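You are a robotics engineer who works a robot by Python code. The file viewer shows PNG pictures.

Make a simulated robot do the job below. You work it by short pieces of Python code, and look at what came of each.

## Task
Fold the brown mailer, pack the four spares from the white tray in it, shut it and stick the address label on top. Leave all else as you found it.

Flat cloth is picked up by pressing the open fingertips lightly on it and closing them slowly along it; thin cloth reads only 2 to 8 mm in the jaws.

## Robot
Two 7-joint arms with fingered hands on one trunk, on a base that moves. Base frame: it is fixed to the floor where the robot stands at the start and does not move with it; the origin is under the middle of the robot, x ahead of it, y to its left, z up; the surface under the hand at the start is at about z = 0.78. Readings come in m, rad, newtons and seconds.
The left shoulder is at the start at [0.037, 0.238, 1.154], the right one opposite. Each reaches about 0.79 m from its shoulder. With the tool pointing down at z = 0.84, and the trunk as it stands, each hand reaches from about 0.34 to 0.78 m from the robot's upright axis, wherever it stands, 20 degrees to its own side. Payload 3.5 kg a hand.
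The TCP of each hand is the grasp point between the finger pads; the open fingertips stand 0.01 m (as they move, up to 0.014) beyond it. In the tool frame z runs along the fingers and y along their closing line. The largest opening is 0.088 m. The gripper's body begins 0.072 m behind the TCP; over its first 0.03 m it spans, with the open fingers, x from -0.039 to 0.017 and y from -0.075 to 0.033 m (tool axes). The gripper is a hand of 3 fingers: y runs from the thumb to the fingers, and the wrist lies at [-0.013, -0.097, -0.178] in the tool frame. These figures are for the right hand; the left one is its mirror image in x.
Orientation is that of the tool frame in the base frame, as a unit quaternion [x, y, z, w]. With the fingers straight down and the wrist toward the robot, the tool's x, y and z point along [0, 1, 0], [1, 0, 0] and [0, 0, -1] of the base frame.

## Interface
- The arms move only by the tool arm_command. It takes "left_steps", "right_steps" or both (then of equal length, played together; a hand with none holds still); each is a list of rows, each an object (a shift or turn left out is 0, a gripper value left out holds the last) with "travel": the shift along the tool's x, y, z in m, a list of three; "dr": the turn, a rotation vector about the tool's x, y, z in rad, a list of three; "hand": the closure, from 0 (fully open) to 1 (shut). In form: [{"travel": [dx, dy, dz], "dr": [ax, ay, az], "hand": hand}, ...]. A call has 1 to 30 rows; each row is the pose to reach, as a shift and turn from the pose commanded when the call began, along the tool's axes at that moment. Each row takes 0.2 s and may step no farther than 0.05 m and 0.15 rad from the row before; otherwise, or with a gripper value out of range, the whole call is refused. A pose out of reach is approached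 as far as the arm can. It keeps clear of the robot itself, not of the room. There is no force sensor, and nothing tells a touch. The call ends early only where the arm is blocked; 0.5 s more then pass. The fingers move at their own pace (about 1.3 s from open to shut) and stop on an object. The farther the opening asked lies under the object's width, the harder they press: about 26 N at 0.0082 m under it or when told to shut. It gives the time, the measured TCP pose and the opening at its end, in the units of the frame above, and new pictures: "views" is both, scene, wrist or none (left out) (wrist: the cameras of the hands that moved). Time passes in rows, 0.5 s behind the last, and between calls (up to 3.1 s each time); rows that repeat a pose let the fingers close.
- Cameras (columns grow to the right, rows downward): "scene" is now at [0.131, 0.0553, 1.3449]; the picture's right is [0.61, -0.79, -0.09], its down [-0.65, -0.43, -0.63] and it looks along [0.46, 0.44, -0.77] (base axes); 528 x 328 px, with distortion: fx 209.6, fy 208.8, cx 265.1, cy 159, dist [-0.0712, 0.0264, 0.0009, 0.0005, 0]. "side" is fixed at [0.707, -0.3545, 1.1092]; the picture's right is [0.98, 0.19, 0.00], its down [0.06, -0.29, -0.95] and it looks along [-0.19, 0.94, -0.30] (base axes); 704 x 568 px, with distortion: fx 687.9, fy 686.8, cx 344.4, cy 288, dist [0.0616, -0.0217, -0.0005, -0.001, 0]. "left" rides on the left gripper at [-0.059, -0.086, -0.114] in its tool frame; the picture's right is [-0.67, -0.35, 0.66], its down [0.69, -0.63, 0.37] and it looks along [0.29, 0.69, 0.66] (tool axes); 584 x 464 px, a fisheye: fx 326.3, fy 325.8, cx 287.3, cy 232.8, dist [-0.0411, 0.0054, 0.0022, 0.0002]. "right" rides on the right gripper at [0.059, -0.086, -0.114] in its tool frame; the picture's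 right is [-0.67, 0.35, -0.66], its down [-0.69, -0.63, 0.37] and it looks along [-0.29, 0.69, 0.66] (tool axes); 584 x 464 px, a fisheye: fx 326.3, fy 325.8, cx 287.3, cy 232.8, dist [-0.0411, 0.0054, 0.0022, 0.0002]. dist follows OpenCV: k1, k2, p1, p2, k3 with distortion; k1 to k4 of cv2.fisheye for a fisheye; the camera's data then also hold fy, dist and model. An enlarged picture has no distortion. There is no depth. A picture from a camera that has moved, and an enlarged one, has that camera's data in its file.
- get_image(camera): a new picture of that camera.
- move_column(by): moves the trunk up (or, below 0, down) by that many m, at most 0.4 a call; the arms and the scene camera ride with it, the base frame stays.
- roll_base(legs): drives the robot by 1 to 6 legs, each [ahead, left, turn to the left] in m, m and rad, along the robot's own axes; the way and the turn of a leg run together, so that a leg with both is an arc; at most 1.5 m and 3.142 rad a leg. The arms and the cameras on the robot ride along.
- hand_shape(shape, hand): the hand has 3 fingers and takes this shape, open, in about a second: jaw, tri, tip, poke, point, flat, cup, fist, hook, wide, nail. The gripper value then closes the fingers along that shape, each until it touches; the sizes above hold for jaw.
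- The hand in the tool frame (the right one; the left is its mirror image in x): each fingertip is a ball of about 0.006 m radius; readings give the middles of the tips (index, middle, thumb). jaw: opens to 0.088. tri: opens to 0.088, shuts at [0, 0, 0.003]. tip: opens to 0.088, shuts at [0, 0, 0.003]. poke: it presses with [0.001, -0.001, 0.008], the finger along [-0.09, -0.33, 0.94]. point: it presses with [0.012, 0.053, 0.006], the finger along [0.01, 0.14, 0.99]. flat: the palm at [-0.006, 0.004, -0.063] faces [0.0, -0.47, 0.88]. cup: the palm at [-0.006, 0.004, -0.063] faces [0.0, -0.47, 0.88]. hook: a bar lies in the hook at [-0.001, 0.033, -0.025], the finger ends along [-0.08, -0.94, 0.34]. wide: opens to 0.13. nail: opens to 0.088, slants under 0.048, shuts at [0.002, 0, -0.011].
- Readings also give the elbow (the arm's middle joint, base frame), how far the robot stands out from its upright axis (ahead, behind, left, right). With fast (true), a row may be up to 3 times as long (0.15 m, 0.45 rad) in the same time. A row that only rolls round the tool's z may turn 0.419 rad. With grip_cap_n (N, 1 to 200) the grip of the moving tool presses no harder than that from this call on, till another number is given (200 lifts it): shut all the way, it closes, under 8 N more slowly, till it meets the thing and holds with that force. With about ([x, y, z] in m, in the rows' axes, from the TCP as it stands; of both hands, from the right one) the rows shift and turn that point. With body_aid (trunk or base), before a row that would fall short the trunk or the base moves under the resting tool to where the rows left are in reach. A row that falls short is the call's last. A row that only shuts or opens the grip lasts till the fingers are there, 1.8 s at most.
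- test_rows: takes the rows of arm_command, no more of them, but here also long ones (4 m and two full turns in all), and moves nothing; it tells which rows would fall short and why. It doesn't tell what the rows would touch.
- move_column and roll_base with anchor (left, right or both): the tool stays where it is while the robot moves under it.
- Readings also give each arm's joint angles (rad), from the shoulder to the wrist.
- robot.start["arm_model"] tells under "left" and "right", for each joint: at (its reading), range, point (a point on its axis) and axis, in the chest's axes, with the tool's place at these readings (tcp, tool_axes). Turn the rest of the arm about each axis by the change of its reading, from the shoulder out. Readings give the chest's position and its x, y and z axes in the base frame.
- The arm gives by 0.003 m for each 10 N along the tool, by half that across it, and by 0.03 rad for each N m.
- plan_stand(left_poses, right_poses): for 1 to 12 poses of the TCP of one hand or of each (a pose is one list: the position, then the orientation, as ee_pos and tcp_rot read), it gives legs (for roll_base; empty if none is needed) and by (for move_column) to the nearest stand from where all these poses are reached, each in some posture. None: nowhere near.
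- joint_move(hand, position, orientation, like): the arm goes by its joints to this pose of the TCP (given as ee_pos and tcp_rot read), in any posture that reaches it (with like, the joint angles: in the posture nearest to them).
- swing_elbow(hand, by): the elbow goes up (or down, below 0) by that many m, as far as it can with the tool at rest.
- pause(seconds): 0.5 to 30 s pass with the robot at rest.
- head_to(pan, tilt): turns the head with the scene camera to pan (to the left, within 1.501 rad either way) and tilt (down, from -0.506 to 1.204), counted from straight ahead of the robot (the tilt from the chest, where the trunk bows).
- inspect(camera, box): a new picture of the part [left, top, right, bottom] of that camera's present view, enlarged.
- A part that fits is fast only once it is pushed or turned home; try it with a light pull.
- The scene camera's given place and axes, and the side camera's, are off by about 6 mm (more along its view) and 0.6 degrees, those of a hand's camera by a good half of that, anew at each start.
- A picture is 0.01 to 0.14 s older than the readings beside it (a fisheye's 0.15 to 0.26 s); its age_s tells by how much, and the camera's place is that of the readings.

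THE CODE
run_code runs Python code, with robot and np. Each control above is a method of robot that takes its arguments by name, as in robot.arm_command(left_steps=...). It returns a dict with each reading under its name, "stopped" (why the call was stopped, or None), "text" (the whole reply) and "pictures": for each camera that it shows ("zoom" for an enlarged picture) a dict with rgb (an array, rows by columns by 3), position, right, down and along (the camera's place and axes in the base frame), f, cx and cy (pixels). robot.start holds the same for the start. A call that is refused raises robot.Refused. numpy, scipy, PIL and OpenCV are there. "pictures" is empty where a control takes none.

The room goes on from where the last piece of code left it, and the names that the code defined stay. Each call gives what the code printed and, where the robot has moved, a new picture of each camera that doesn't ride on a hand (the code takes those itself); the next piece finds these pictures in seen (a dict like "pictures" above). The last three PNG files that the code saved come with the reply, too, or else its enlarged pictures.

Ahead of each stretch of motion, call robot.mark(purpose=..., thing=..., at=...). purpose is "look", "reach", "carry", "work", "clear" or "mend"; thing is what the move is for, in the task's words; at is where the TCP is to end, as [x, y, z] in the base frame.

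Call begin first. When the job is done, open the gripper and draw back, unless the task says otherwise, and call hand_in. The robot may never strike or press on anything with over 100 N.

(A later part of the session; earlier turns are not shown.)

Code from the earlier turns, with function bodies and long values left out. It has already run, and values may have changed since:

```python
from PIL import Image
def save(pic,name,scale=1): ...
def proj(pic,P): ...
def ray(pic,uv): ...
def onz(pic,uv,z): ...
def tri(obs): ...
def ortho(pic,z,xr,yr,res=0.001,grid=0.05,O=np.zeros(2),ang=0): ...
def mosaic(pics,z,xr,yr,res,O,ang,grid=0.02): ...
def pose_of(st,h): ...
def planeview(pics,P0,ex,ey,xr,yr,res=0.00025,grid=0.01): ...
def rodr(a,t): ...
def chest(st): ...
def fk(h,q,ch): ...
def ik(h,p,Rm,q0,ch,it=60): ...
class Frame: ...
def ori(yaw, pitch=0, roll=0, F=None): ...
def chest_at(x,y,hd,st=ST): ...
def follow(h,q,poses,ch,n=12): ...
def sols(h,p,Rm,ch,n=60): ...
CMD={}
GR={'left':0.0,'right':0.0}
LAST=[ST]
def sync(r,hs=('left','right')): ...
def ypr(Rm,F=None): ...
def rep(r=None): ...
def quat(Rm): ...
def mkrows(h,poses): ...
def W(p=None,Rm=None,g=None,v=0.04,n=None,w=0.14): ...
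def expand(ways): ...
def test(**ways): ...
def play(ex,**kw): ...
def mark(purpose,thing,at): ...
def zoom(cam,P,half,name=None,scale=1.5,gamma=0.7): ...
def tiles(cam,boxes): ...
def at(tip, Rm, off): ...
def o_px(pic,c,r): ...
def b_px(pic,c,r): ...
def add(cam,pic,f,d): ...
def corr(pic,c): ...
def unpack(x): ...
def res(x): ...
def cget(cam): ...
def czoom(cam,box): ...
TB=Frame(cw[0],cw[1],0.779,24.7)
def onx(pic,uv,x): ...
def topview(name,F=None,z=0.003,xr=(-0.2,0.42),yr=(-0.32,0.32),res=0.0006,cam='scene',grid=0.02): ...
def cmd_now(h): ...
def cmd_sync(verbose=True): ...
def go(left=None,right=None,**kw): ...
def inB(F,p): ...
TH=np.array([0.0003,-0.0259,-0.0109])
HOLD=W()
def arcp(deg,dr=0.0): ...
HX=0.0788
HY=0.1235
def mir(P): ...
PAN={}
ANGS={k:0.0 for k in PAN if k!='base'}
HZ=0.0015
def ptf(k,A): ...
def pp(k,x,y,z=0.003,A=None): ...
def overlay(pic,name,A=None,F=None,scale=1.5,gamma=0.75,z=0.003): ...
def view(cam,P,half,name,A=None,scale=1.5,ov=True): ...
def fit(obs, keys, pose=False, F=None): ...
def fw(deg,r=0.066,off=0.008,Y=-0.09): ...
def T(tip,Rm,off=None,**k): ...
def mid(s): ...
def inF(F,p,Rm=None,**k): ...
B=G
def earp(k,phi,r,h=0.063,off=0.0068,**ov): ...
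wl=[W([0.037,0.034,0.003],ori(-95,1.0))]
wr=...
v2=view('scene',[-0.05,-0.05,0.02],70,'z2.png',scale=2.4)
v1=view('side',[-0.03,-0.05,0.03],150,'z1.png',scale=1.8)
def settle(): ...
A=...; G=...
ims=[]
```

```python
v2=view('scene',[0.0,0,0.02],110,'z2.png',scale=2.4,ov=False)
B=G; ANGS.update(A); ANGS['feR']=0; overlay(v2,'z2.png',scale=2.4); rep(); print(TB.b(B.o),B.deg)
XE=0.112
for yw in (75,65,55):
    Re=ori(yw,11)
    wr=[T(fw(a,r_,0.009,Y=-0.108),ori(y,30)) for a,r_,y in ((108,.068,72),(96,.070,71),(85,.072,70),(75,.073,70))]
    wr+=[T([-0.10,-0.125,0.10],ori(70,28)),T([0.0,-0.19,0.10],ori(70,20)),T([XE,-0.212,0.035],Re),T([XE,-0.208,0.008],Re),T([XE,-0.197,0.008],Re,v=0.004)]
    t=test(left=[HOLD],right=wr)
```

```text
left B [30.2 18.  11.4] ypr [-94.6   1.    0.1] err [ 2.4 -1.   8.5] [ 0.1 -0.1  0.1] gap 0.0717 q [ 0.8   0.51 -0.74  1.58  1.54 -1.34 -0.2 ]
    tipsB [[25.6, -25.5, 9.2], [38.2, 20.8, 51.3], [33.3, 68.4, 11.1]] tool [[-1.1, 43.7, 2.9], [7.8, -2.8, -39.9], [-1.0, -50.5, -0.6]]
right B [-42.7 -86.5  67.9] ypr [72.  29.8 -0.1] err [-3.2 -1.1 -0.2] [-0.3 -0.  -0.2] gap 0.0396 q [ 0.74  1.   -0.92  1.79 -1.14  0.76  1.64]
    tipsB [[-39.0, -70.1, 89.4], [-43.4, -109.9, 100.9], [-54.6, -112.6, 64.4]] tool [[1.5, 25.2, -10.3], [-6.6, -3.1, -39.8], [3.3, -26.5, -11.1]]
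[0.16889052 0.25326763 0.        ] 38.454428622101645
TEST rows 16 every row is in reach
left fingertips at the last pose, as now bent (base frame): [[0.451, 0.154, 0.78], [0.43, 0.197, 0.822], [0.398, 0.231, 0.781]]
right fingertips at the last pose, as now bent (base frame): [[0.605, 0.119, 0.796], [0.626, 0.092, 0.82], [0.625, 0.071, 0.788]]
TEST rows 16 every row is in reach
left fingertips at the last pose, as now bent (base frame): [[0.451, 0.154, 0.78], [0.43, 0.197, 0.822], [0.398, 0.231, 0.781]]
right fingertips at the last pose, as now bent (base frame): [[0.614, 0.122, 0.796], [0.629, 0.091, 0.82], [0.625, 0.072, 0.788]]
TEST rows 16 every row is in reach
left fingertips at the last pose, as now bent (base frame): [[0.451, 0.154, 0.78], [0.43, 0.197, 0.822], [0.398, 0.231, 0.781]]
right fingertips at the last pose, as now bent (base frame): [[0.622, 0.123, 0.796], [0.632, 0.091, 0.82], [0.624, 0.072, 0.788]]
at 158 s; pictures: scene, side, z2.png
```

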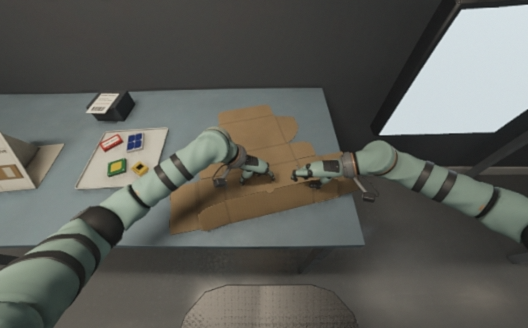

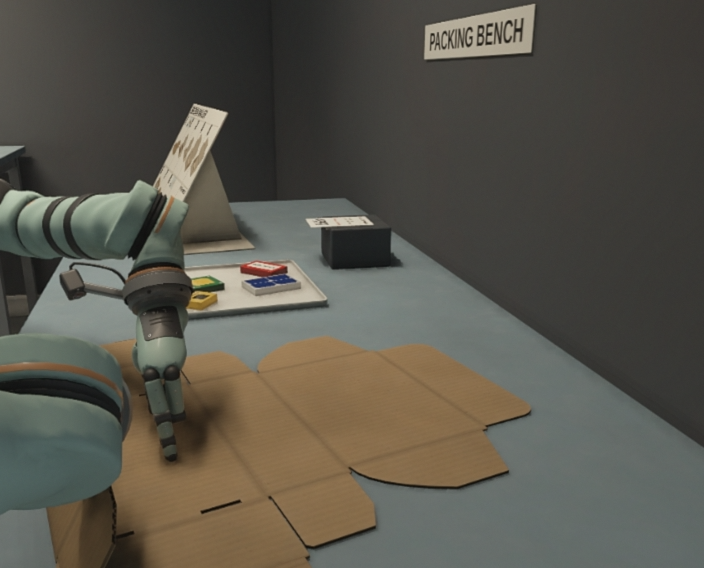

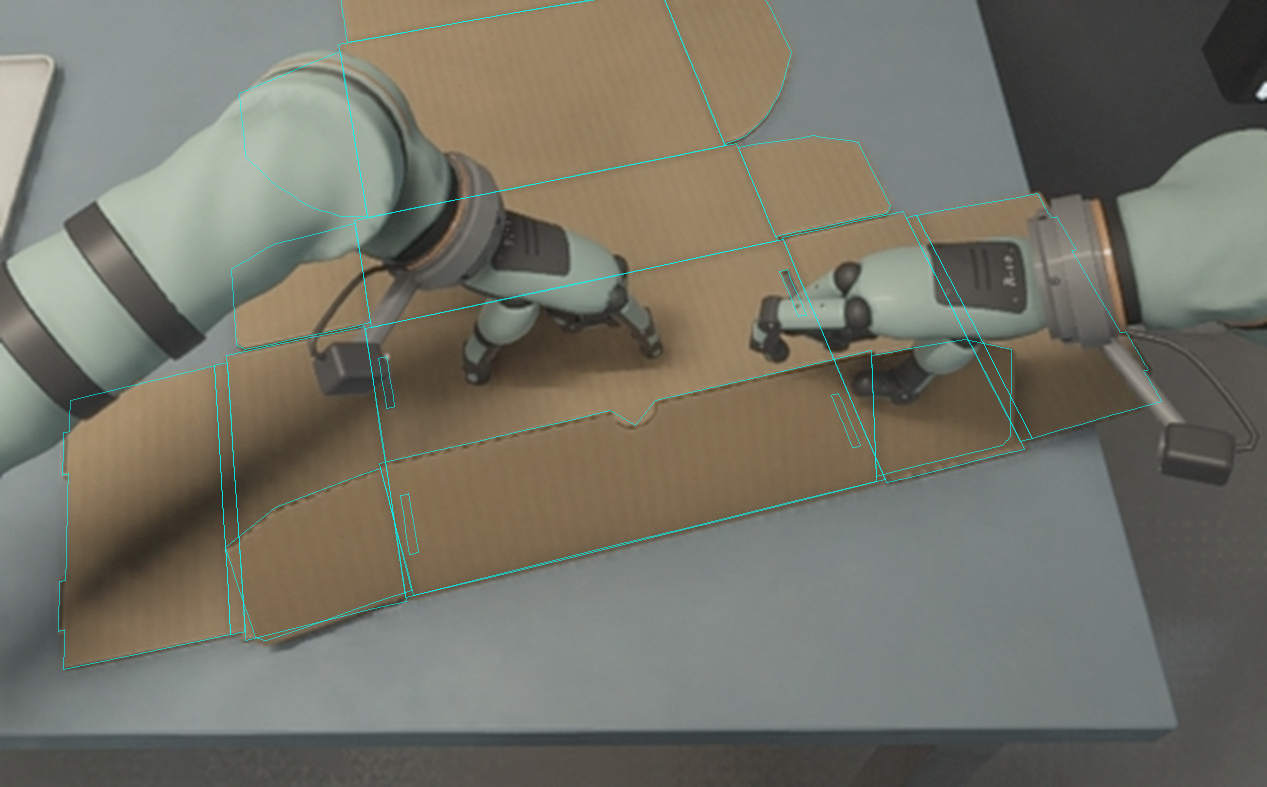

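```python
import inspect as _i
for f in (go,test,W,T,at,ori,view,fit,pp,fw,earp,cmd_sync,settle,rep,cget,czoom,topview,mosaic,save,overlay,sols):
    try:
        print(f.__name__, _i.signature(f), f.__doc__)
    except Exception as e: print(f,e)
print(ANGS); print(GR); print({k:(np.round(B.b(v[0]),4)) for k,v in CMD.items()} if isinstance(CMD,dict) else CMD)
print(PAN)
ps={c:cget(c) for c in ('scene','side','left','right')}
for c in ps: print(c, ps[c]['rgb'].shape)
```

```text
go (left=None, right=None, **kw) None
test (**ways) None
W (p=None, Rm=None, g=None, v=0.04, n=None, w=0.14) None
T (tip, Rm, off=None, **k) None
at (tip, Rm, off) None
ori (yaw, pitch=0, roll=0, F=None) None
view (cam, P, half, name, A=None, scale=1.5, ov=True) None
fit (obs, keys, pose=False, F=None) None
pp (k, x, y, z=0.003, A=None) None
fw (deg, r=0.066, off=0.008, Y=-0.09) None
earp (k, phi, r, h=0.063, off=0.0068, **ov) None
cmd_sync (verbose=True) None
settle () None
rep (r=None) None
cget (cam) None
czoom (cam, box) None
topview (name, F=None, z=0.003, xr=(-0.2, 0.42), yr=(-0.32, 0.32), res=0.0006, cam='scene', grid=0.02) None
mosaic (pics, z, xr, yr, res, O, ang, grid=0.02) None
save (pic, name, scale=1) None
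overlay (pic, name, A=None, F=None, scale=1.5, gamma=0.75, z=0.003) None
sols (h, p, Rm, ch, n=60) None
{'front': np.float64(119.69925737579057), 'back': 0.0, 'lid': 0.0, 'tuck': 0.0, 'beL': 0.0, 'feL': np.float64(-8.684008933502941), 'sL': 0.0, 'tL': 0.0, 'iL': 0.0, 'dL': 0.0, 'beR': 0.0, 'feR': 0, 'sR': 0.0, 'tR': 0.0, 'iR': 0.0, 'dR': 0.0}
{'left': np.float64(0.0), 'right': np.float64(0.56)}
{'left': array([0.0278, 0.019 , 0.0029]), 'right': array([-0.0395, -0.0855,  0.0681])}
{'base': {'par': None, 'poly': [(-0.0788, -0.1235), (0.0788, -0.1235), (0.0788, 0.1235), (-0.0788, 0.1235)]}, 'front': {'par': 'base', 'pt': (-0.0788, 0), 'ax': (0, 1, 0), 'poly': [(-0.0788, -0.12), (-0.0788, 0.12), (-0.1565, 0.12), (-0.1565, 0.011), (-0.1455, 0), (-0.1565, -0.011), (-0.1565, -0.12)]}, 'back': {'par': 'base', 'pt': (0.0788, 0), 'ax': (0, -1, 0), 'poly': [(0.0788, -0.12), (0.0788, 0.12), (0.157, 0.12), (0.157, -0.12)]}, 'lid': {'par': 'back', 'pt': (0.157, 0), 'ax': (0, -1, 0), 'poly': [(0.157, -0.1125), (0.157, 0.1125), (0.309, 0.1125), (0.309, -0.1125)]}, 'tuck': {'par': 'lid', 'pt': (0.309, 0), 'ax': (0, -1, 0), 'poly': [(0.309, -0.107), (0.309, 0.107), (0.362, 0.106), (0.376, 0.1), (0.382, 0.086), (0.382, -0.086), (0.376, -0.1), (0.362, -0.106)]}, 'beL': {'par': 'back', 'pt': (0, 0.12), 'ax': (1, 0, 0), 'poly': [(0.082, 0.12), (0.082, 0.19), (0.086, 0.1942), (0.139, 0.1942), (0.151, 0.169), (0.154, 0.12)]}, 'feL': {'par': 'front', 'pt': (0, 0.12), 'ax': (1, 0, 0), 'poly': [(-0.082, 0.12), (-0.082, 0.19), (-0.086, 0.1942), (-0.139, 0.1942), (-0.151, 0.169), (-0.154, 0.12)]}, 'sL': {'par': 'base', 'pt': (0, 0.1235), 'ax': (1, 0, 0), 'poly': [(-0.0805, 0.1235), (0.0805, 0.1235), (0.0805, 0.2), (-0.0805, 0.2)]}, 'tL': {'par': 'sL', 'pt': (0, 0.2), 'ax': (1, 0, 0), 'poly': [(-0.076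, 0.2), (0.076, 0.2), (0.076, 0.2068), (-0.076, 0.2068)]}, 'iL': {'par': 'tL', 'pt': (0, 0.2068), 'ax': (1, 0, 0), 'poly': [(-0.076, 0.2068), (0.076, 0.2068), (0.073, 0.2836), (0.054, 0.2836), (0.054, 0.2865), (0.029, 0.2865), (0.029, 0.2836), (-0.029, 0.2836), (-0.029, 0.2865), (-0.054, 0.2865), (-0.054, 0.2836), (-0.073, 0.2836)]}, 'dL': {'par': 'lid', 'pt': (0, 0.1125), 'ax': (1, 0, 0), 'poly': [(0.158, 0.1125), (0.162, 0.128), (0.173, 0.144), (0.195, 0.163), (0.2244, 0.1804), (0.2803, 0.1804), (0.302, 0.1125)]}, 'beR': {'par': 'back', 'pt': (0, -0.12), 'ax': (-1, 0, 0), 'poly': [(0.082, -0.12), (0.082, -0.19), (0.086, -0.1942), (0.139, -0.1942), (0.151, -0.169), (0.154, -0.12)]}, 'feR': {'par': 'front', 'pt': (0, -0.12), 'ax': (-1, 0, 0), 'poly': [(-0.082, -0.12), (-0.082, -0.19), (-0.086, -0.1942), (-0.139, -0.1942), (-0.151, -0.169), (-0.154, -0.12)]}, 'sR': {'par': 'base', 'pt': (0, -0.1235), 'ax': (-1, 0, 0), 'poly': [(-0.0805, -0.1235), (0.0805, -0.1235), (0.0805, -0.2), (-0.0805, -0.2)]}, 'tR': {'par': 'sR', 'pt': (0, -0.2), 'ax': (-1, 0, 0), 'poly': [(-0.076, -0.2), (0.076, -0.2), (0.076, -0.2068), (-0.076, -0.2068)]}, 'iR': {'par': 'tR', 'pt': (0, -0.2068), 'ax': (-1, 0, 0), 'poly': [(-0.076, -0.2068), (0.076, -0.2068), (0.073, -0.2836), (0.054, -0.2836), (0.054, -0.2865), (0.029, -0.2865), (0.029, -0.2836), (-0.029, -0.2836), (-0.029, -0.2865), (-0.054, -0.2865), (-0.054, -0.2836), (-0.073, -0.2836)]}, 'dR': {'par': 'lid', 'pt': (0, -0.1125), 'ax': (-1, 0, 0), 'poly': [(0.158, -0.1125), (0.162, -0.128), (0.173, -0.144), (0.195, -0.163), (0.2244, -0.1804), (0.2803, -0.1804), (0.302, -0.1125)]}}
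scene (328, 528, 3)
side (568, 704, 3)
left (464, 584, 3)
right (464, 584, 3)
at 161 s; pictures: none, as the robot has not moved
```

```python
overlay(ps['scene'],'s_scene.png',scale=2.0)
overlay(ps['side'],'s_side.png',scale=1.3)
overlay(ps['right'],'s_right.png',scale=1.5)
import dis
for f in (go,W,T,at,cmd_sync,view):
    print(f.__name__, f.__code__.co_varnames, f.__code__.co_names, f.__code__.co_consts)
rep()
```

```text
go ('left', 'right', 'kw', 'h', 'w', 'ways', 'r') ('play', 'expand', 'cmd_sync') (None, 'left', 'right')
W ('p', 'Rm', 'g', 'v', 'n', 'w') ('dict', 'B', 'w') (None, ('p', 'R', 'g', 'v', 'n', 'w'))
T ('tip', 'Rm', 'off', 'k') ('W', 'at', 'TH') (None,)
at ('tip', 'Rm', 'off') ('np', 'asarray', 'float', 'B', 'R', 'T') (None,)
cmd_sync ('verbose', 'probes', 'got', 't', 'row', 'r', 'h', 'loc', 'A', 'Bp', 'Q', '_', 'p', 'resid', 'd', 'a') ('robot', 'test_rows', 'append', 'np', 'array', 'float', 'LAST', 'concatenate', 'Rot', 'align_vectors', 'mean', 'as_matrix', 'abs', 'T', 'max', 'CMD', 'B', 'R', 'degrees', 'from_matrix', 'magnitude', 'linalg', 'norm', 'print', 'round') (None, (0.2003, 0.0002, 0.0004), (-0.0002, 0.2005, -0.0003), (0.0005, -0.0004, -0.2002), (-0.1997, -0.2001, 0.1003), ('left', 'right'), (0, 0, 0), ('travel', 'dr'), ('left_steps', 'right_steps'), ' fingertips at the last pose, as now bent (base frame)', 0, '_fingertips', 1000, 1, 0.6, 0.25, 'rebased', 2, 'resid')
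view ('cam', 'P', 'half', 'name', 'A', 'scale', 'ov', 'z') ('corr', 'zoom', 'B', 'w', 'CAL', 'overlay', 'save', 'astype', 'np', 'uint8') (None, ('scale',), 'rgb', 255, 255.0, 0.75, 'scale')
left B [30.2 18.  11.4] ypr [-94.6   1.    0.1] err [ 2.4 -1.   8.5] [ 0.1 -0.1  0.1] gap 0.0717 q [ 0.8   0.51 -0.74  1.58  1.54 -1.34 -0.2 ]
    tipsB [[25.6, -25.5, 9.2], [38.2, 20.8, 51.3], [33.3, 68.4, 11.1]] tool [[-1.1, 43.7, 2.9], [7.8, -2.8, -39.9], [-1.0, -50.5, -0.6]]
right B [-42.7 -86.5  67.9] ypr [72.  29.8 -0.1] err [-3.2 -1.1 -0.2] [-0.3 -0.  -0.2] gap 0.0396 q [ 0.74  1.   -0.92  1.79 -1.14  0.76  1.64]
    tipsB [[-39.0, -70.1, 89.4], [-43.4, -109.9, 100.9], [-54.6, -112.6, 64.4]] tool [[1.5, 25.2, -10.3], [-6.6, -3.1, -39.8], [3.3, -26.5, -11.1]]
at 161 s; pictures: s_scene.png, s_side.png, s_right.png
```

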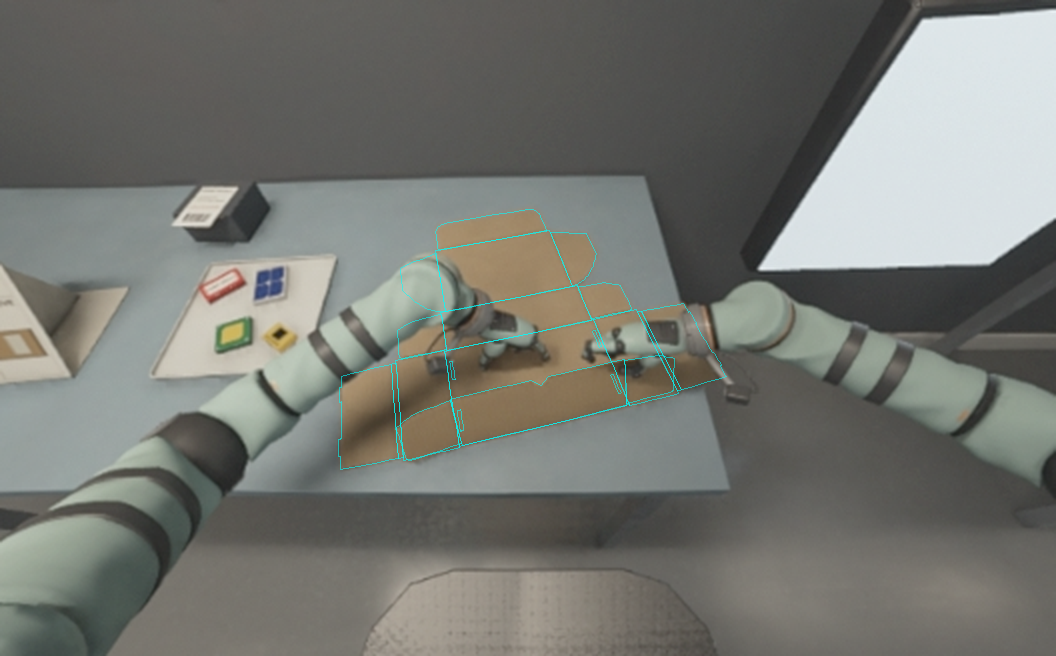

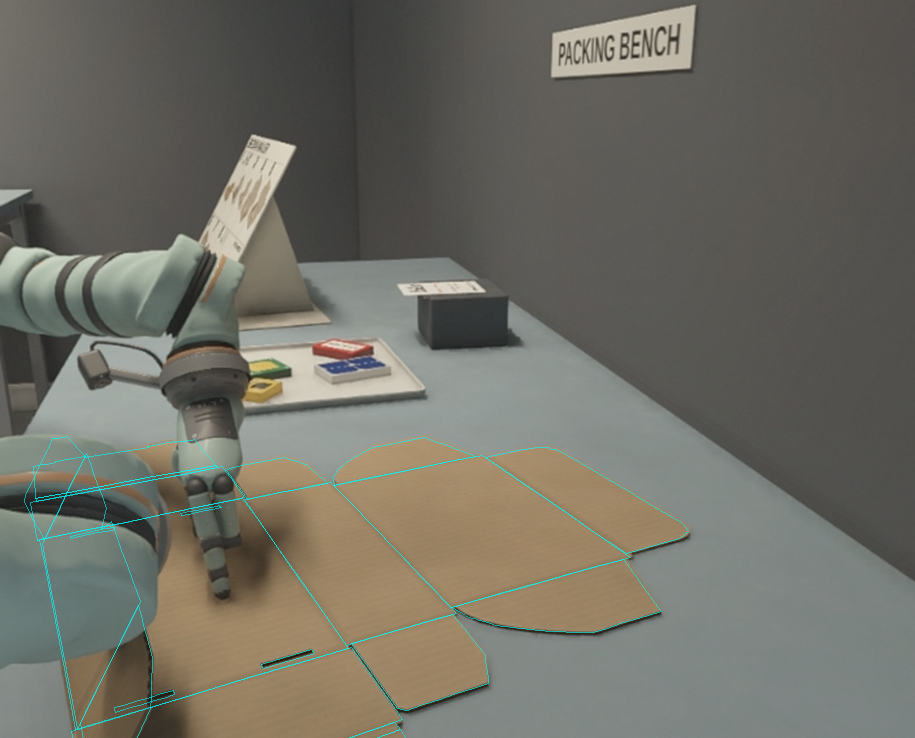

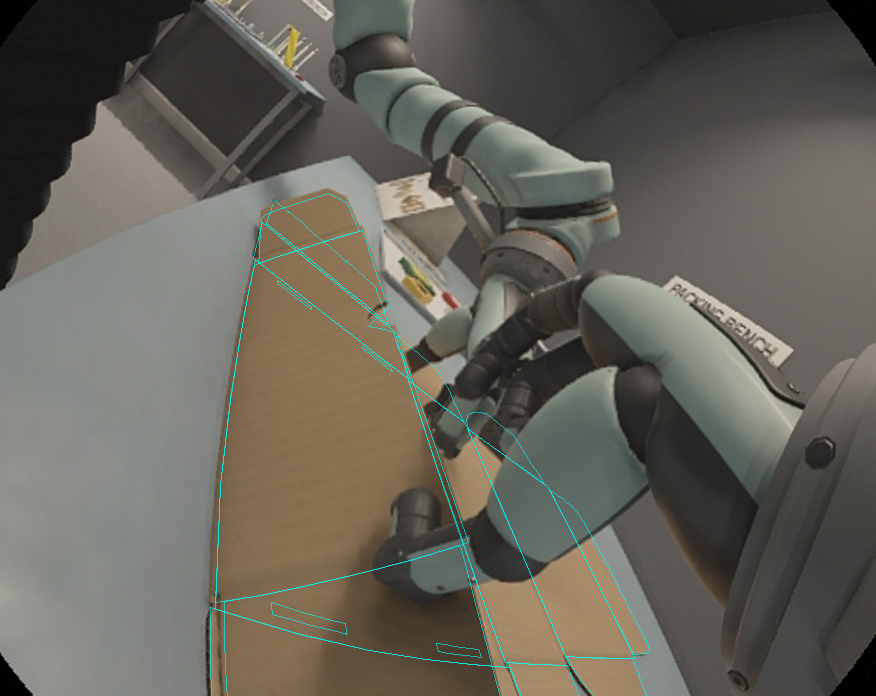

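```python
print(HX,HY,HZ)
for a in ((0,0.0742,0.033,0),(90,0.066,0.045,0.008),(155,0.066,0.045,0.008)):
    print(a, np.round(earp('beR',*a),4), np.round(earp('beR',*a,back=90),4))
print(np.round(B.R.T@ori(65,0,20),3)); print(np.round(B.R.T@ori(90,20,0),3))
def earR(phi,back,spin,k='beR'):
    # tool y = ear's inner normal; tool z = -(ear radial dir) turned by spin towards -(wall up dir)
    p0=earp(k,phi,0.05,0.04,0,back=back); er=(earp(k,phi,0.06,0.04,0,back=back)-p0)/0.01
    eh=(earp(k,phi,0.05,0.05,0,back=back)-p0)/0.01; n=-(earp(k,phi,0.05,0.04,0.01,back=back)-p0)/0.01
    s=np.radians(spin); z=-(np.cos(s)*er+np.sin(s)*eh)
    return B.R@np.column_stack([np.cross(n,z),n,z])
for phi,back,spin in ((90,0,0),(90,0,25),(105,45,45),(120,90,70)):
    Rm=earR(phi,back,spin); print(phi,back,spin,np.round(ypr(Rm),1), np.round(earp('beR',phi,0.052,0.047,0,back=back),4))
XE=0.112;Re=ori(75,11)
wr=[T(fw(a,r_,0.009,Y=-0.108),ori(y,30)) for a,r_,y in ((108,.068,72),(96,.070,71),(85,.072,70),(75,.073,70))]
wr+=[T([-0.10,-0.125,0.10],ori(70,28)),T([0.0,-0.19,0.10],ori(70,20)),T([XE,-0.212,0.035],Re),T([XE,-0.208,0.008],Re)]
for s0,s1 in ((0,45),(20,70),(30,70)):
    w=[W(earp('beR',90,0.052,0.047,0,back=0),earR(90,0,s0),v=0.2,w=0.6)]+[W(earp('beR',90+30*t,0.052,0.047,0,back=90*t),earR(90+30*t,90*t,s0+(s1-s0)*t),v=0.2,w=0.6) for t in (0.25,0.5,0.75,1)]
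    print(s0,s1); test(right=w)
```

```text
0.0788 0.1235 0.0015
(0, 0.0742, 0.033, 0) [ 0.1118 -0.1942  0.    ] [ 0.0803 -0.1942  0.0345]
(90, 0.066, 0.045, 0.008) [ 0.1238 -0.1295  0.0675] [ 0.0128 -0.1295  0.0465]
(155, 0.066, 0.045, 0.008) [ 0.1238 -0.0642  0.038 ] [ 0.0423 -0.0642  0.0465]
[[-0.852  0.423 -0.31 ]
 [ 0.397  0.906  0.145]
 [ 0.342  0.    -0.94 ]]
[[-1.     0.     0.   ]
 [ 0.     0.94   0.342]
 [-0.     0.342 -0.94 ]]
90 0 0 [90. -0.  0.] [ 0.1258 -0.1215  0.0535]
90 0 25 [90. -0. 25.] [ 0.1258 -0.1215  0.0535]
105 45 45 [ 79.5 -10.5  -1. ] [ 0.0762 -0.108   0.0705]
120 90 70 [ 60.  -0. -20.] [ 0.033  -0.0953  0.0485]
0 45
TEST rows 6 every row is in reach
right fingertips at the last pose, as now bent (base frame): [[0.49, 0.127, 0.834], [0.478, 0.097, 0.861], [0.493, 0.074, 0.833]]
20 70
TEST rows 6 right hand would fall short: row 2, 3 (row 2: the arm is stretched; short by 0.035 m and 0.157 rad; another posture of the arm reaches the last pose; with body_aid the robot looks for a place from which the rows are in reach)
right fingertips at the last pose, as now bent (base frame): [[0.493, 0.128, 0.837], [0.494, 0.1, 0.868], [0.496, 0.075, 0.837]]
30 70
TEST rows 6 right hand would fall short: row 2, 3 (row 2: the arm is stretched; short by 0.049 m and 0.244 rad; another posture of the arm reaches the last pose; with body_aid the robot looks for a place from which the rows are in reach)
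right fingertips at the last pose, as now bent (base frame): [[0.493, 0.128, 0.837], [0.494, 0.1, 0.868], [0.496, 0.075, 0.837]]
at 163 s; pictures: scene, side
```

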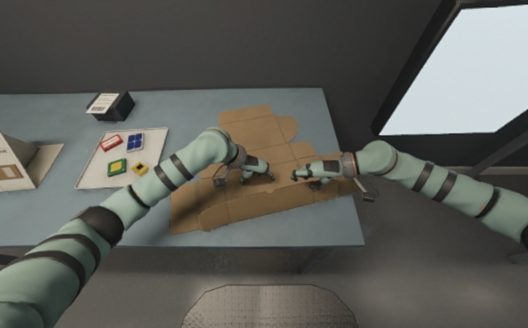

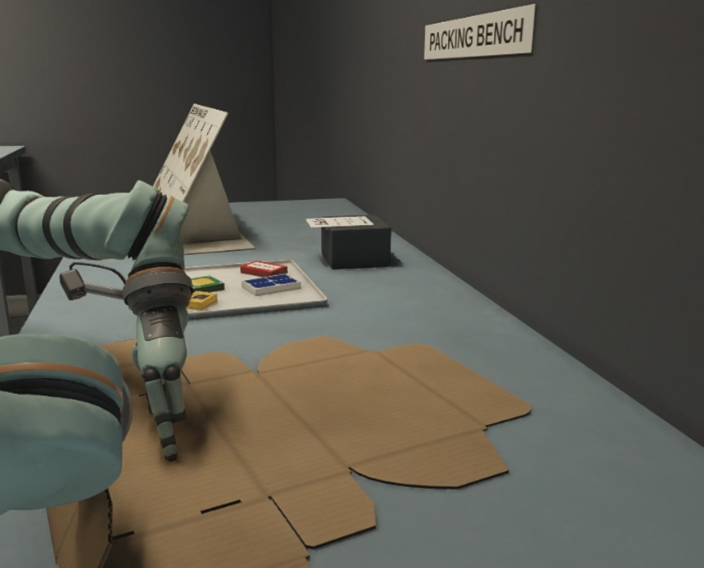

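```python
mark('reach','right back ear of the brown mailer',at([XE,-0.203,0.008],Re,TH))
w=[T(fw(a,r_,0.009,Y=-0.108),ori(y,30),v=0.02) for a,r_,y in ((108,.068,72),(96,.070,71),(85,.072,70),(75,.073,70))]
w+=[T([-0.10,-0.125,0.10],ori(70,28)),T([0.0,-0.19,0.10],ori(70,20)),T([XE,-0.212,0.035],Re),T([XE,-0.207,0.008],Re,v=0.015),T([XE,-0.203,0.008],Re,v=0.004)]
r=go(left=[HOLD],right=w)
ANGS['front']=83;ANGS['feL']=0
settle()
view('side',[XE,-0.19,0.01],0.05,'a.png')
view('right',[XE,-0.19,0.01],0.07,'b.png')
overlay(cget('scene'),'c.png',scale=2)
```

```text
left B [30.1 17.9 11.7] ypr [-94.7   1.    0.2] err [ 2.4 -1.1  8.8] [ 0.  -0.2  0. ] gap 0.0735 q [ 0.8   0.51 -0.74  1.59  1.54 -1.34 -0.2 ]
    tipsB [[27.2, -26.5, 8.8], [38.1, 20.8, 51.6], [33.0, 67.3, 10.0]] tool [[0.7, 44.5, 3.7], [7.8, -2.8, -39.9], [-1.2, -49.5, 0.8]]
right B [ 119.9 -176.6    0.7] ypr [75.1 11.1  0. ] err [ 0.5 -0.  -1.5] [ 0.1 -0.   0.1] gap 0.0394 q [ 1.25  0.46 -1.16  0.39 -1.25  1.44  1.  ]
    tipsB [[124.3, -154.2, 15.7], [123.5, -188.6, 39.1], [111.6, -203.2, 7.7]] tool [[1.5, 25.2, -10.3], [-6.6, -3.1, -39.8], [1.1, -26.0, -12.3]]
rebased right [-0.4  0.5  0.2] 0.05 resid 1.3
left B [30.1 18.  11.6] ypr [-94.7   1.    0.1] err [ 2.3 -1.   8.7] [ 0.1 -0.1  0. ] gap 0.0724 q [ 0.8   0.51 -0.75  1.59  1.54 -1.34 -0.2 ]
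    tipsB [[26.4, -25.9, 9.1], [38.1, 20.8, 51.5], [33.0, 67.4, 10.0]] tool [[0.0, 44.0, 3.3], [7.8, -2.8, -39.9], [-1.2, -49.5, 0.8]]
right B [ 119.9 -176.6    0.9] ypr [75.  11.  -0.1] err [ 0.9 -0.6 -1.6] [-0.  -0.1 -0. ] gap 0.039 q [ 1.25  0.46 -1.16  0.4  -1.25  1.43  1.  ]
    tipsB [[124.4, -154.2, 15.8], [123.5, -188.6, 39.4], [112.8, -203.6, 6.9]] tool [[1.5, 25.2, -10.3], [-6.6, -3.1, -39.8], [-0.1, -26.3, -11.2]]
at 170 s; pictures: scene, side, a.png, b.png, c.png
```

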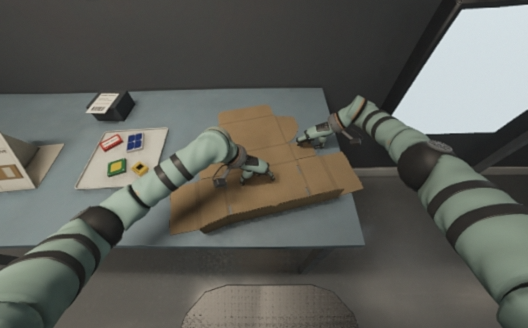

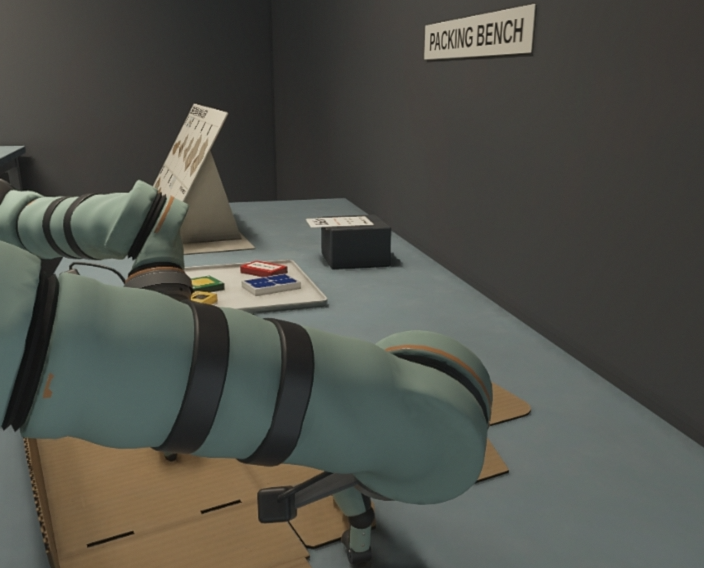

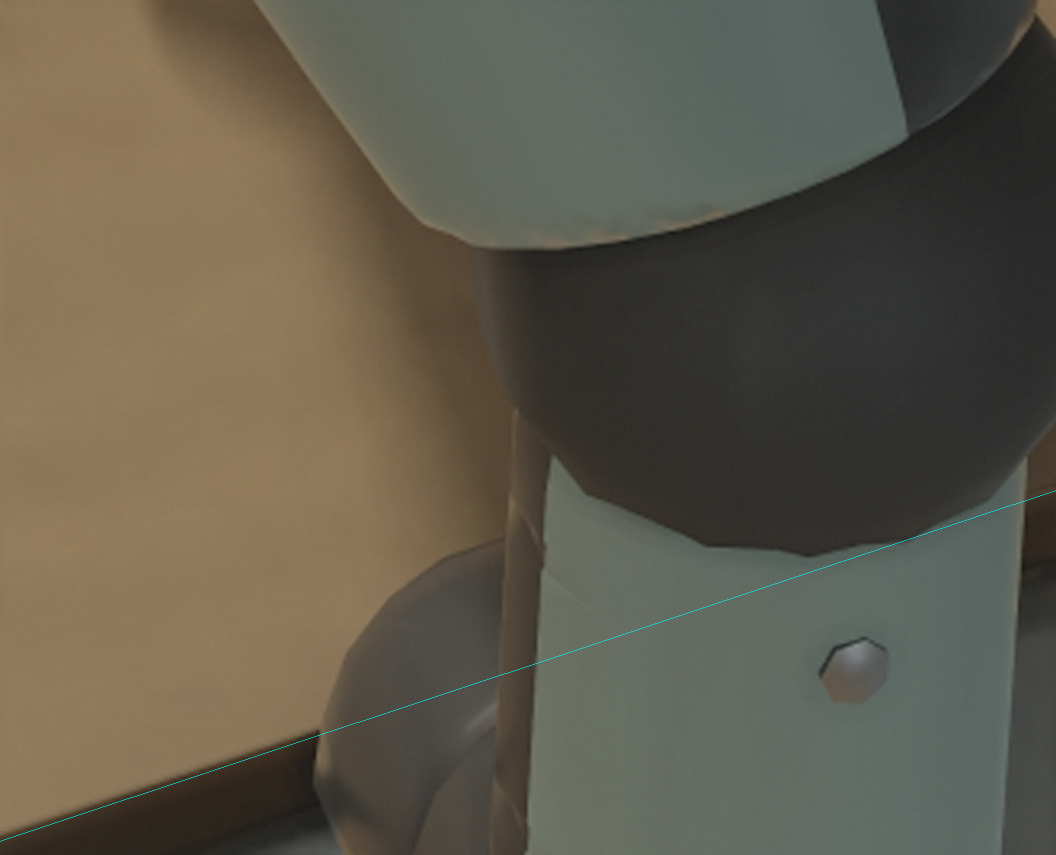

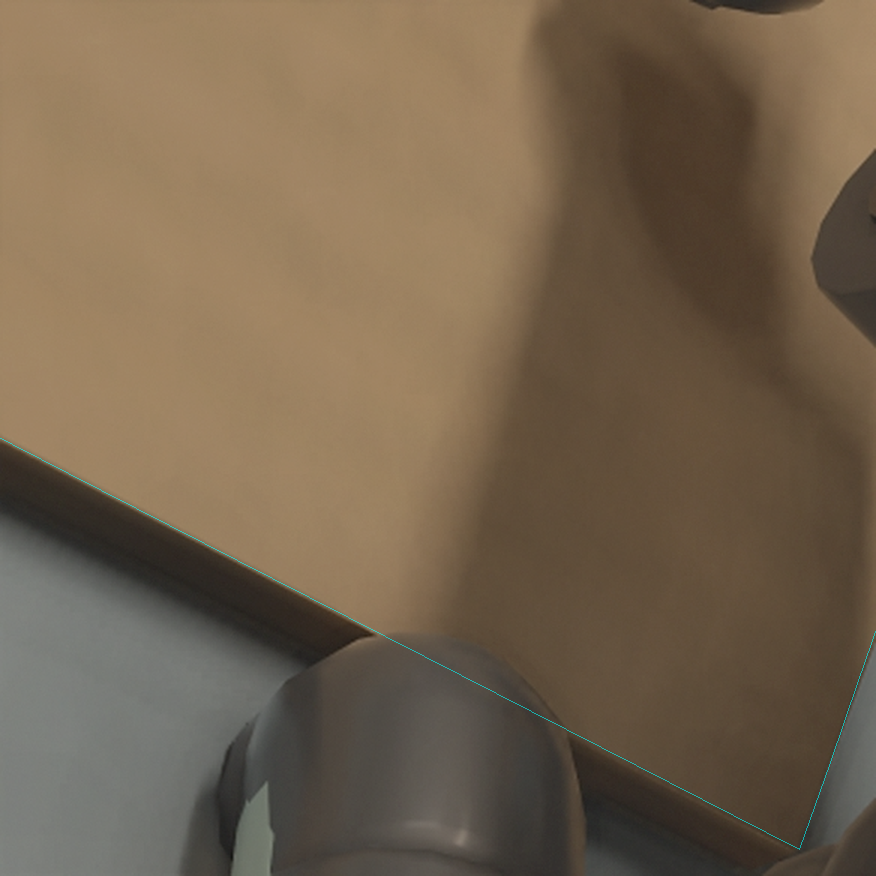

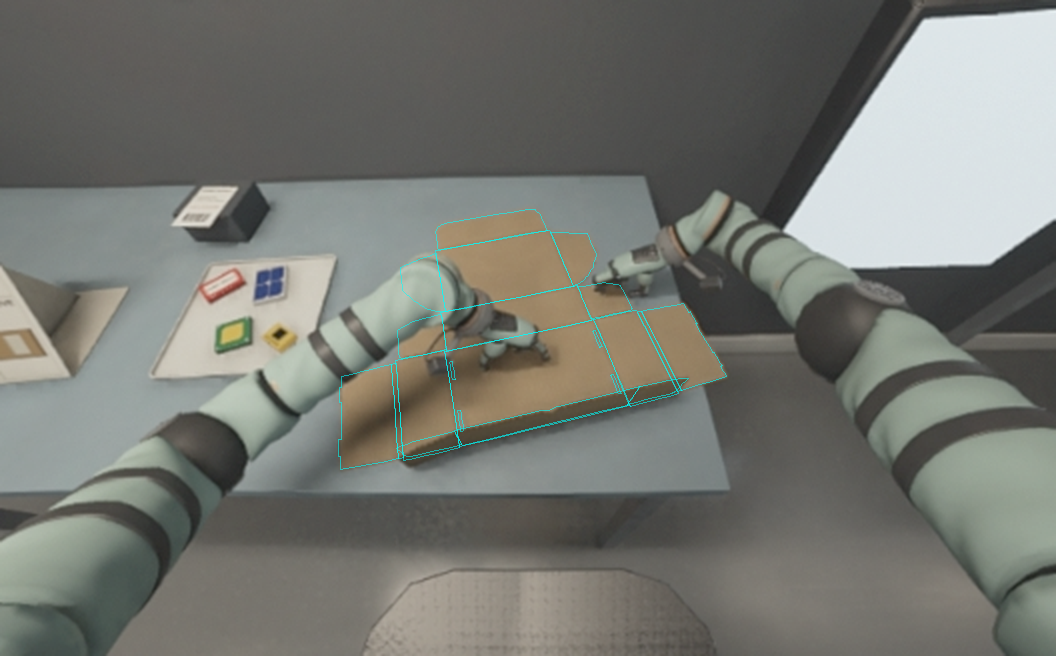

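```python
hE=XE-HX
print(earp('beR',0,0.0763,hE,-0.008))
mark('work','fold the right back ear of the brown mailer',at(earp('beR',44,0.076,hE,-0.008),Re,TH))
w=[T(earp('beR',0,0.0763,hE,-0.008),Re,v=0.003)]
w+=[T(earp('beR',a,0.076,hE,-0.008),Re) for a in (1.5,3.5,6,9,12,16,20,25,30,35,40,44)]
r=go(left=[HOLD],right=w)
ANGS['beR']=44
settle()
view('side',earp('beR',44,0.06,hE,0),0.10,'a.png')
overlay(cget('right'),'b.png')
```

```text
[ 0.112  -0.1963  0.008 ]
left B [28.6 18.1 11.8] ypr [-94.7   1.1   0.1] err [ 0.8 -0.9  8.9] [-0.1 -0.2  0. ] gap 0.0729 q [ 0.8   0.51 -0.74  1.59  1.54 -1.34 -0.2 ]
    tipsB [[26.0, -24.0, 8.8], [36.6, 21.0, 51.7], [30.4, 67.1, 9.7]] tool [[0.9, 42.1, 3.8], [7.8, -2.8, -39.9], [-2.3, -49.0, 1.1]]
right B [ 119.  -143.9   53. ] ypr [74.9 11.1 -0.1] err [-0.4 -0.3 -0.2] [ 0.1 -0.1 -0.1] gap 0.039 q [ 1.26  0.63 -1.16  0.83 -1.28  1.27  1.35]
    tipsB [[123.4, -121.6, 68.0], [122.5, -156.0, 91.5], [111.2, -171.2, 60.2]] tool [[1.5, 25.2, -10.3], [-6.6, -3.1, -39.8], [0.4, -26.4, -12.5]]
left B [28.8 18.1 11.8] ypr [-94.6   1.    0.2] err [ 1.1 -1.   8.9] [ 0.  -0.2  0.1] gap 0.0714 q [ 0.8   0.51 -0.74  1.59  1.53 -1.34 -0.2 ]
    tipsB [[24.5, -24.8, 8.8], [36.8, 20.9, 51.7], [30.5, 67.1, 9.8]] tool [[-0.9, 43.0, 3.8], [7.8, -2.8, -39.9], [-2.3, -49.0, 1.1]]
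right B [ 118.8 -143.4   53. ] ypr [74.9 11.1 -0.1] err [-0.6  0.2 -0.2] [ 0.1 -0.1 -0.1] gap 0.039 q [ 1.26  0.63 -1.16  0.84 -1.28  1.27  1.35]
    tipsB [[123.3, -121.1, 68.0], [122.4, -155.5, 91.5], [111.1, -170.7, 60.2]] tool [[1.5, 25.2, -10.3], [-6.6, -3.1, -39.8], [0.4, -26.4, -12.5]]
at 176 s; pictures: scene, side, a.png, b.png
```

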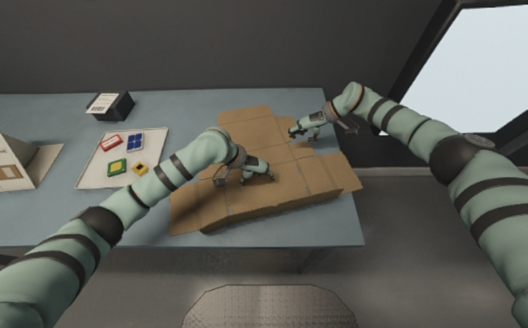

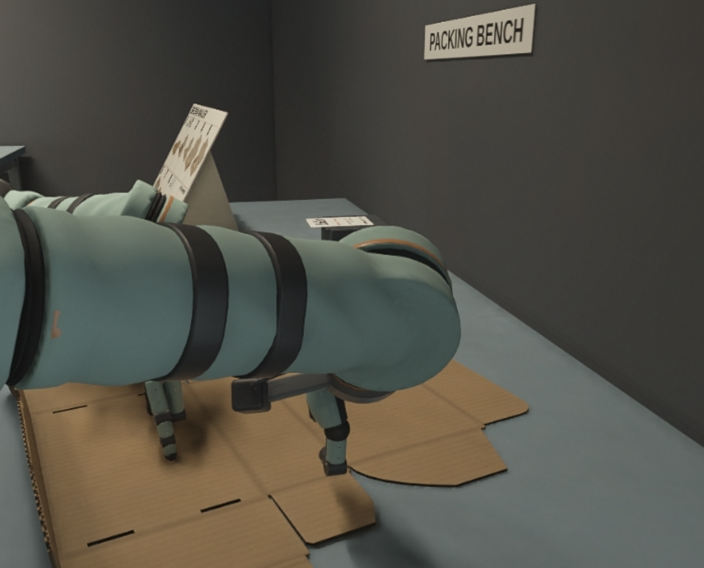

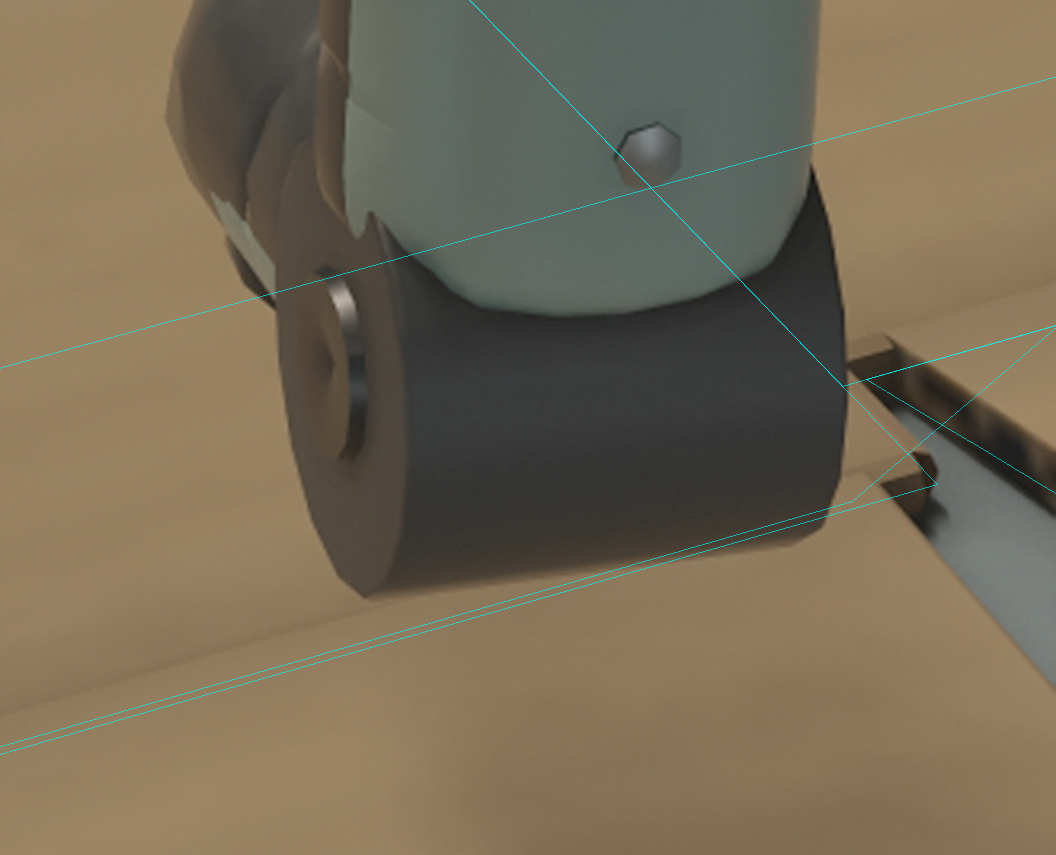

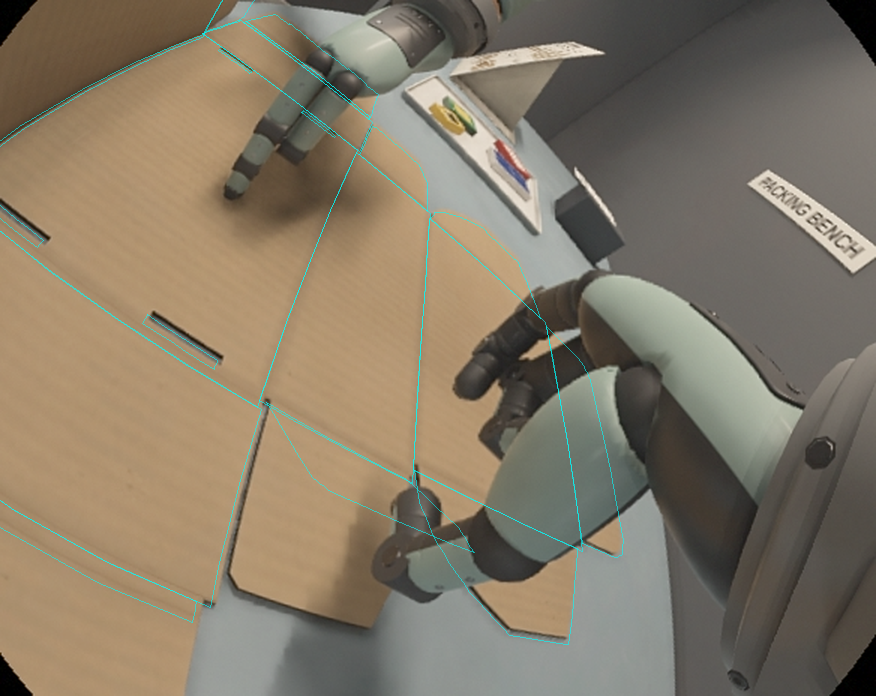

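```python
ANGS['beR']=0
view('side',[0.112,-0.19,0.0],0.12,'a.png',scale=1.3)
view('right',[0.112,-0.19,0.0],0.22,'b.png',scale=1.3)
view('right',[0.111,-0.171,0.058],0.14,'c.png',scale=1.3,ov=False)
```

```text
at 179 s; pictures: a.png, b.png, c.png
```

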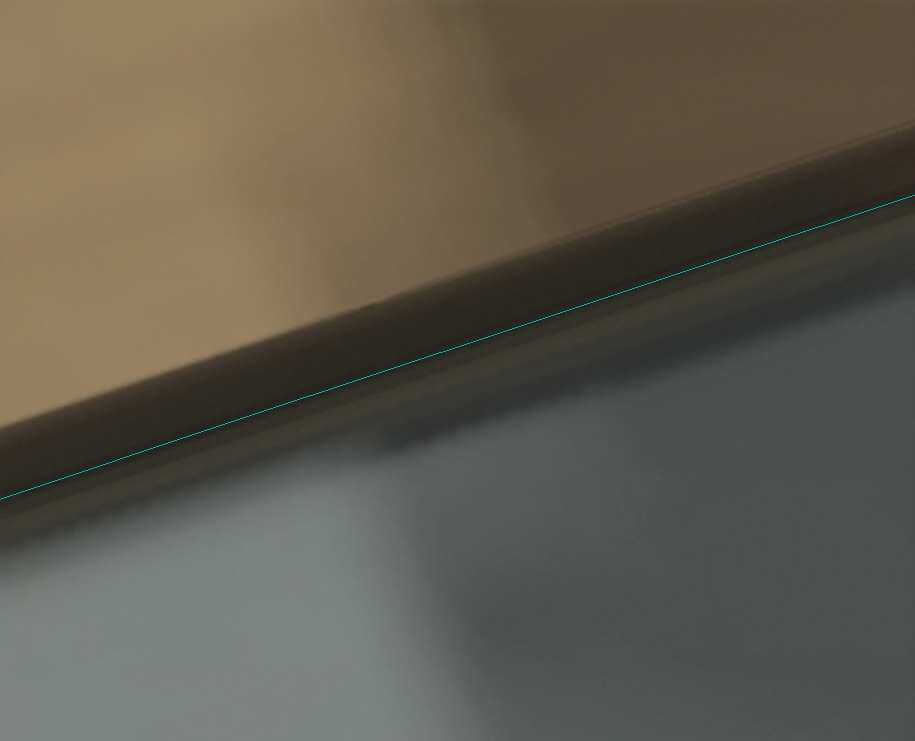

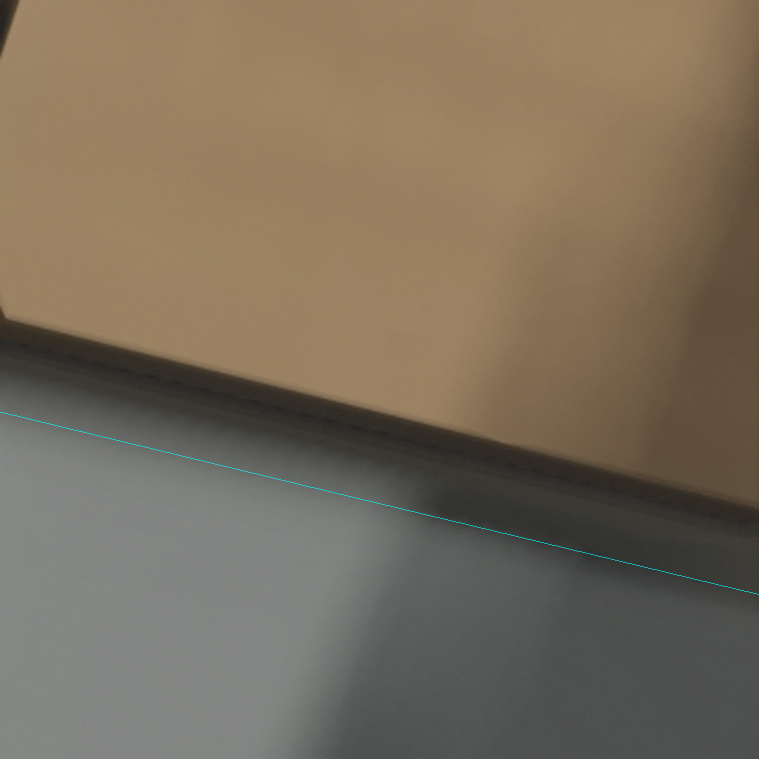

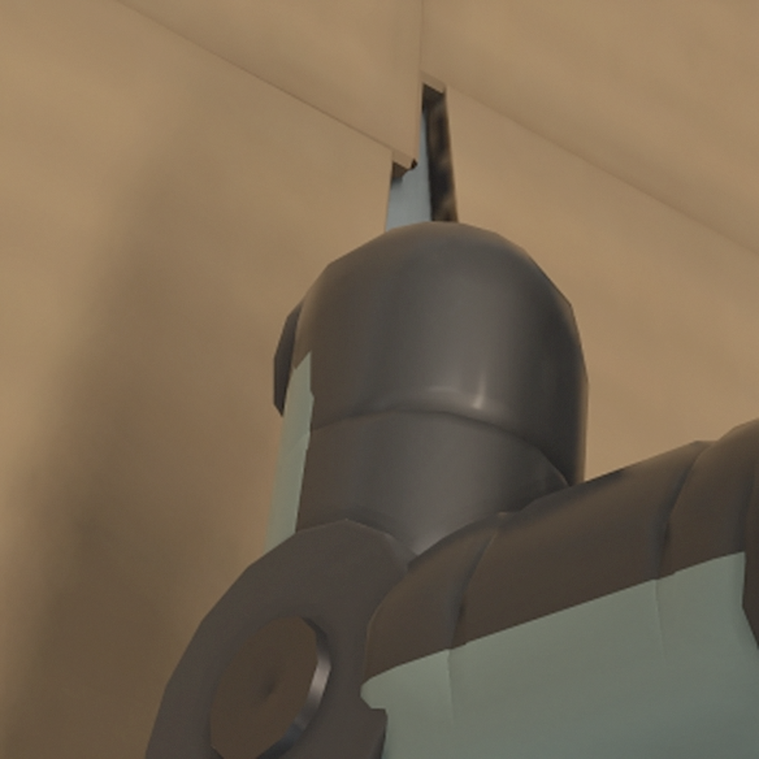

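```python
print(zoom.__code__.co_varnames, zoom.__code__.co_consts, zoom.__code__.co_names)
z1=view('side',[0.13,-0.16,0.0],0.35,'a.png',scale=1.5)
z2=view('right',[0.09,-0.165,0.0],0.6,'b.png',scale=1.5)
z3=view('side',[0.28,-0.12,0.0],0.35,'c.png',scale=1.5)
```

```text
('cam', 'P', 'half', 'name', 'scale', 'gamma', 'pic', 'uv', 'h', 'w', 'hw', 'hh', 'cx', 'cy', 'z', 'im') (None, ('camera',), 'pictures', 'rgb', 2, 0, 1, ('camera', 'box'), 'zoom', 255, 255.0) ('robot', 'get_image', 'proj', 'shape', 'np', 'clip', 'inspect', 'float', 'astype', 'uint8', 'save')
at 182 s; pictures: a.png, b.png, c.png
```

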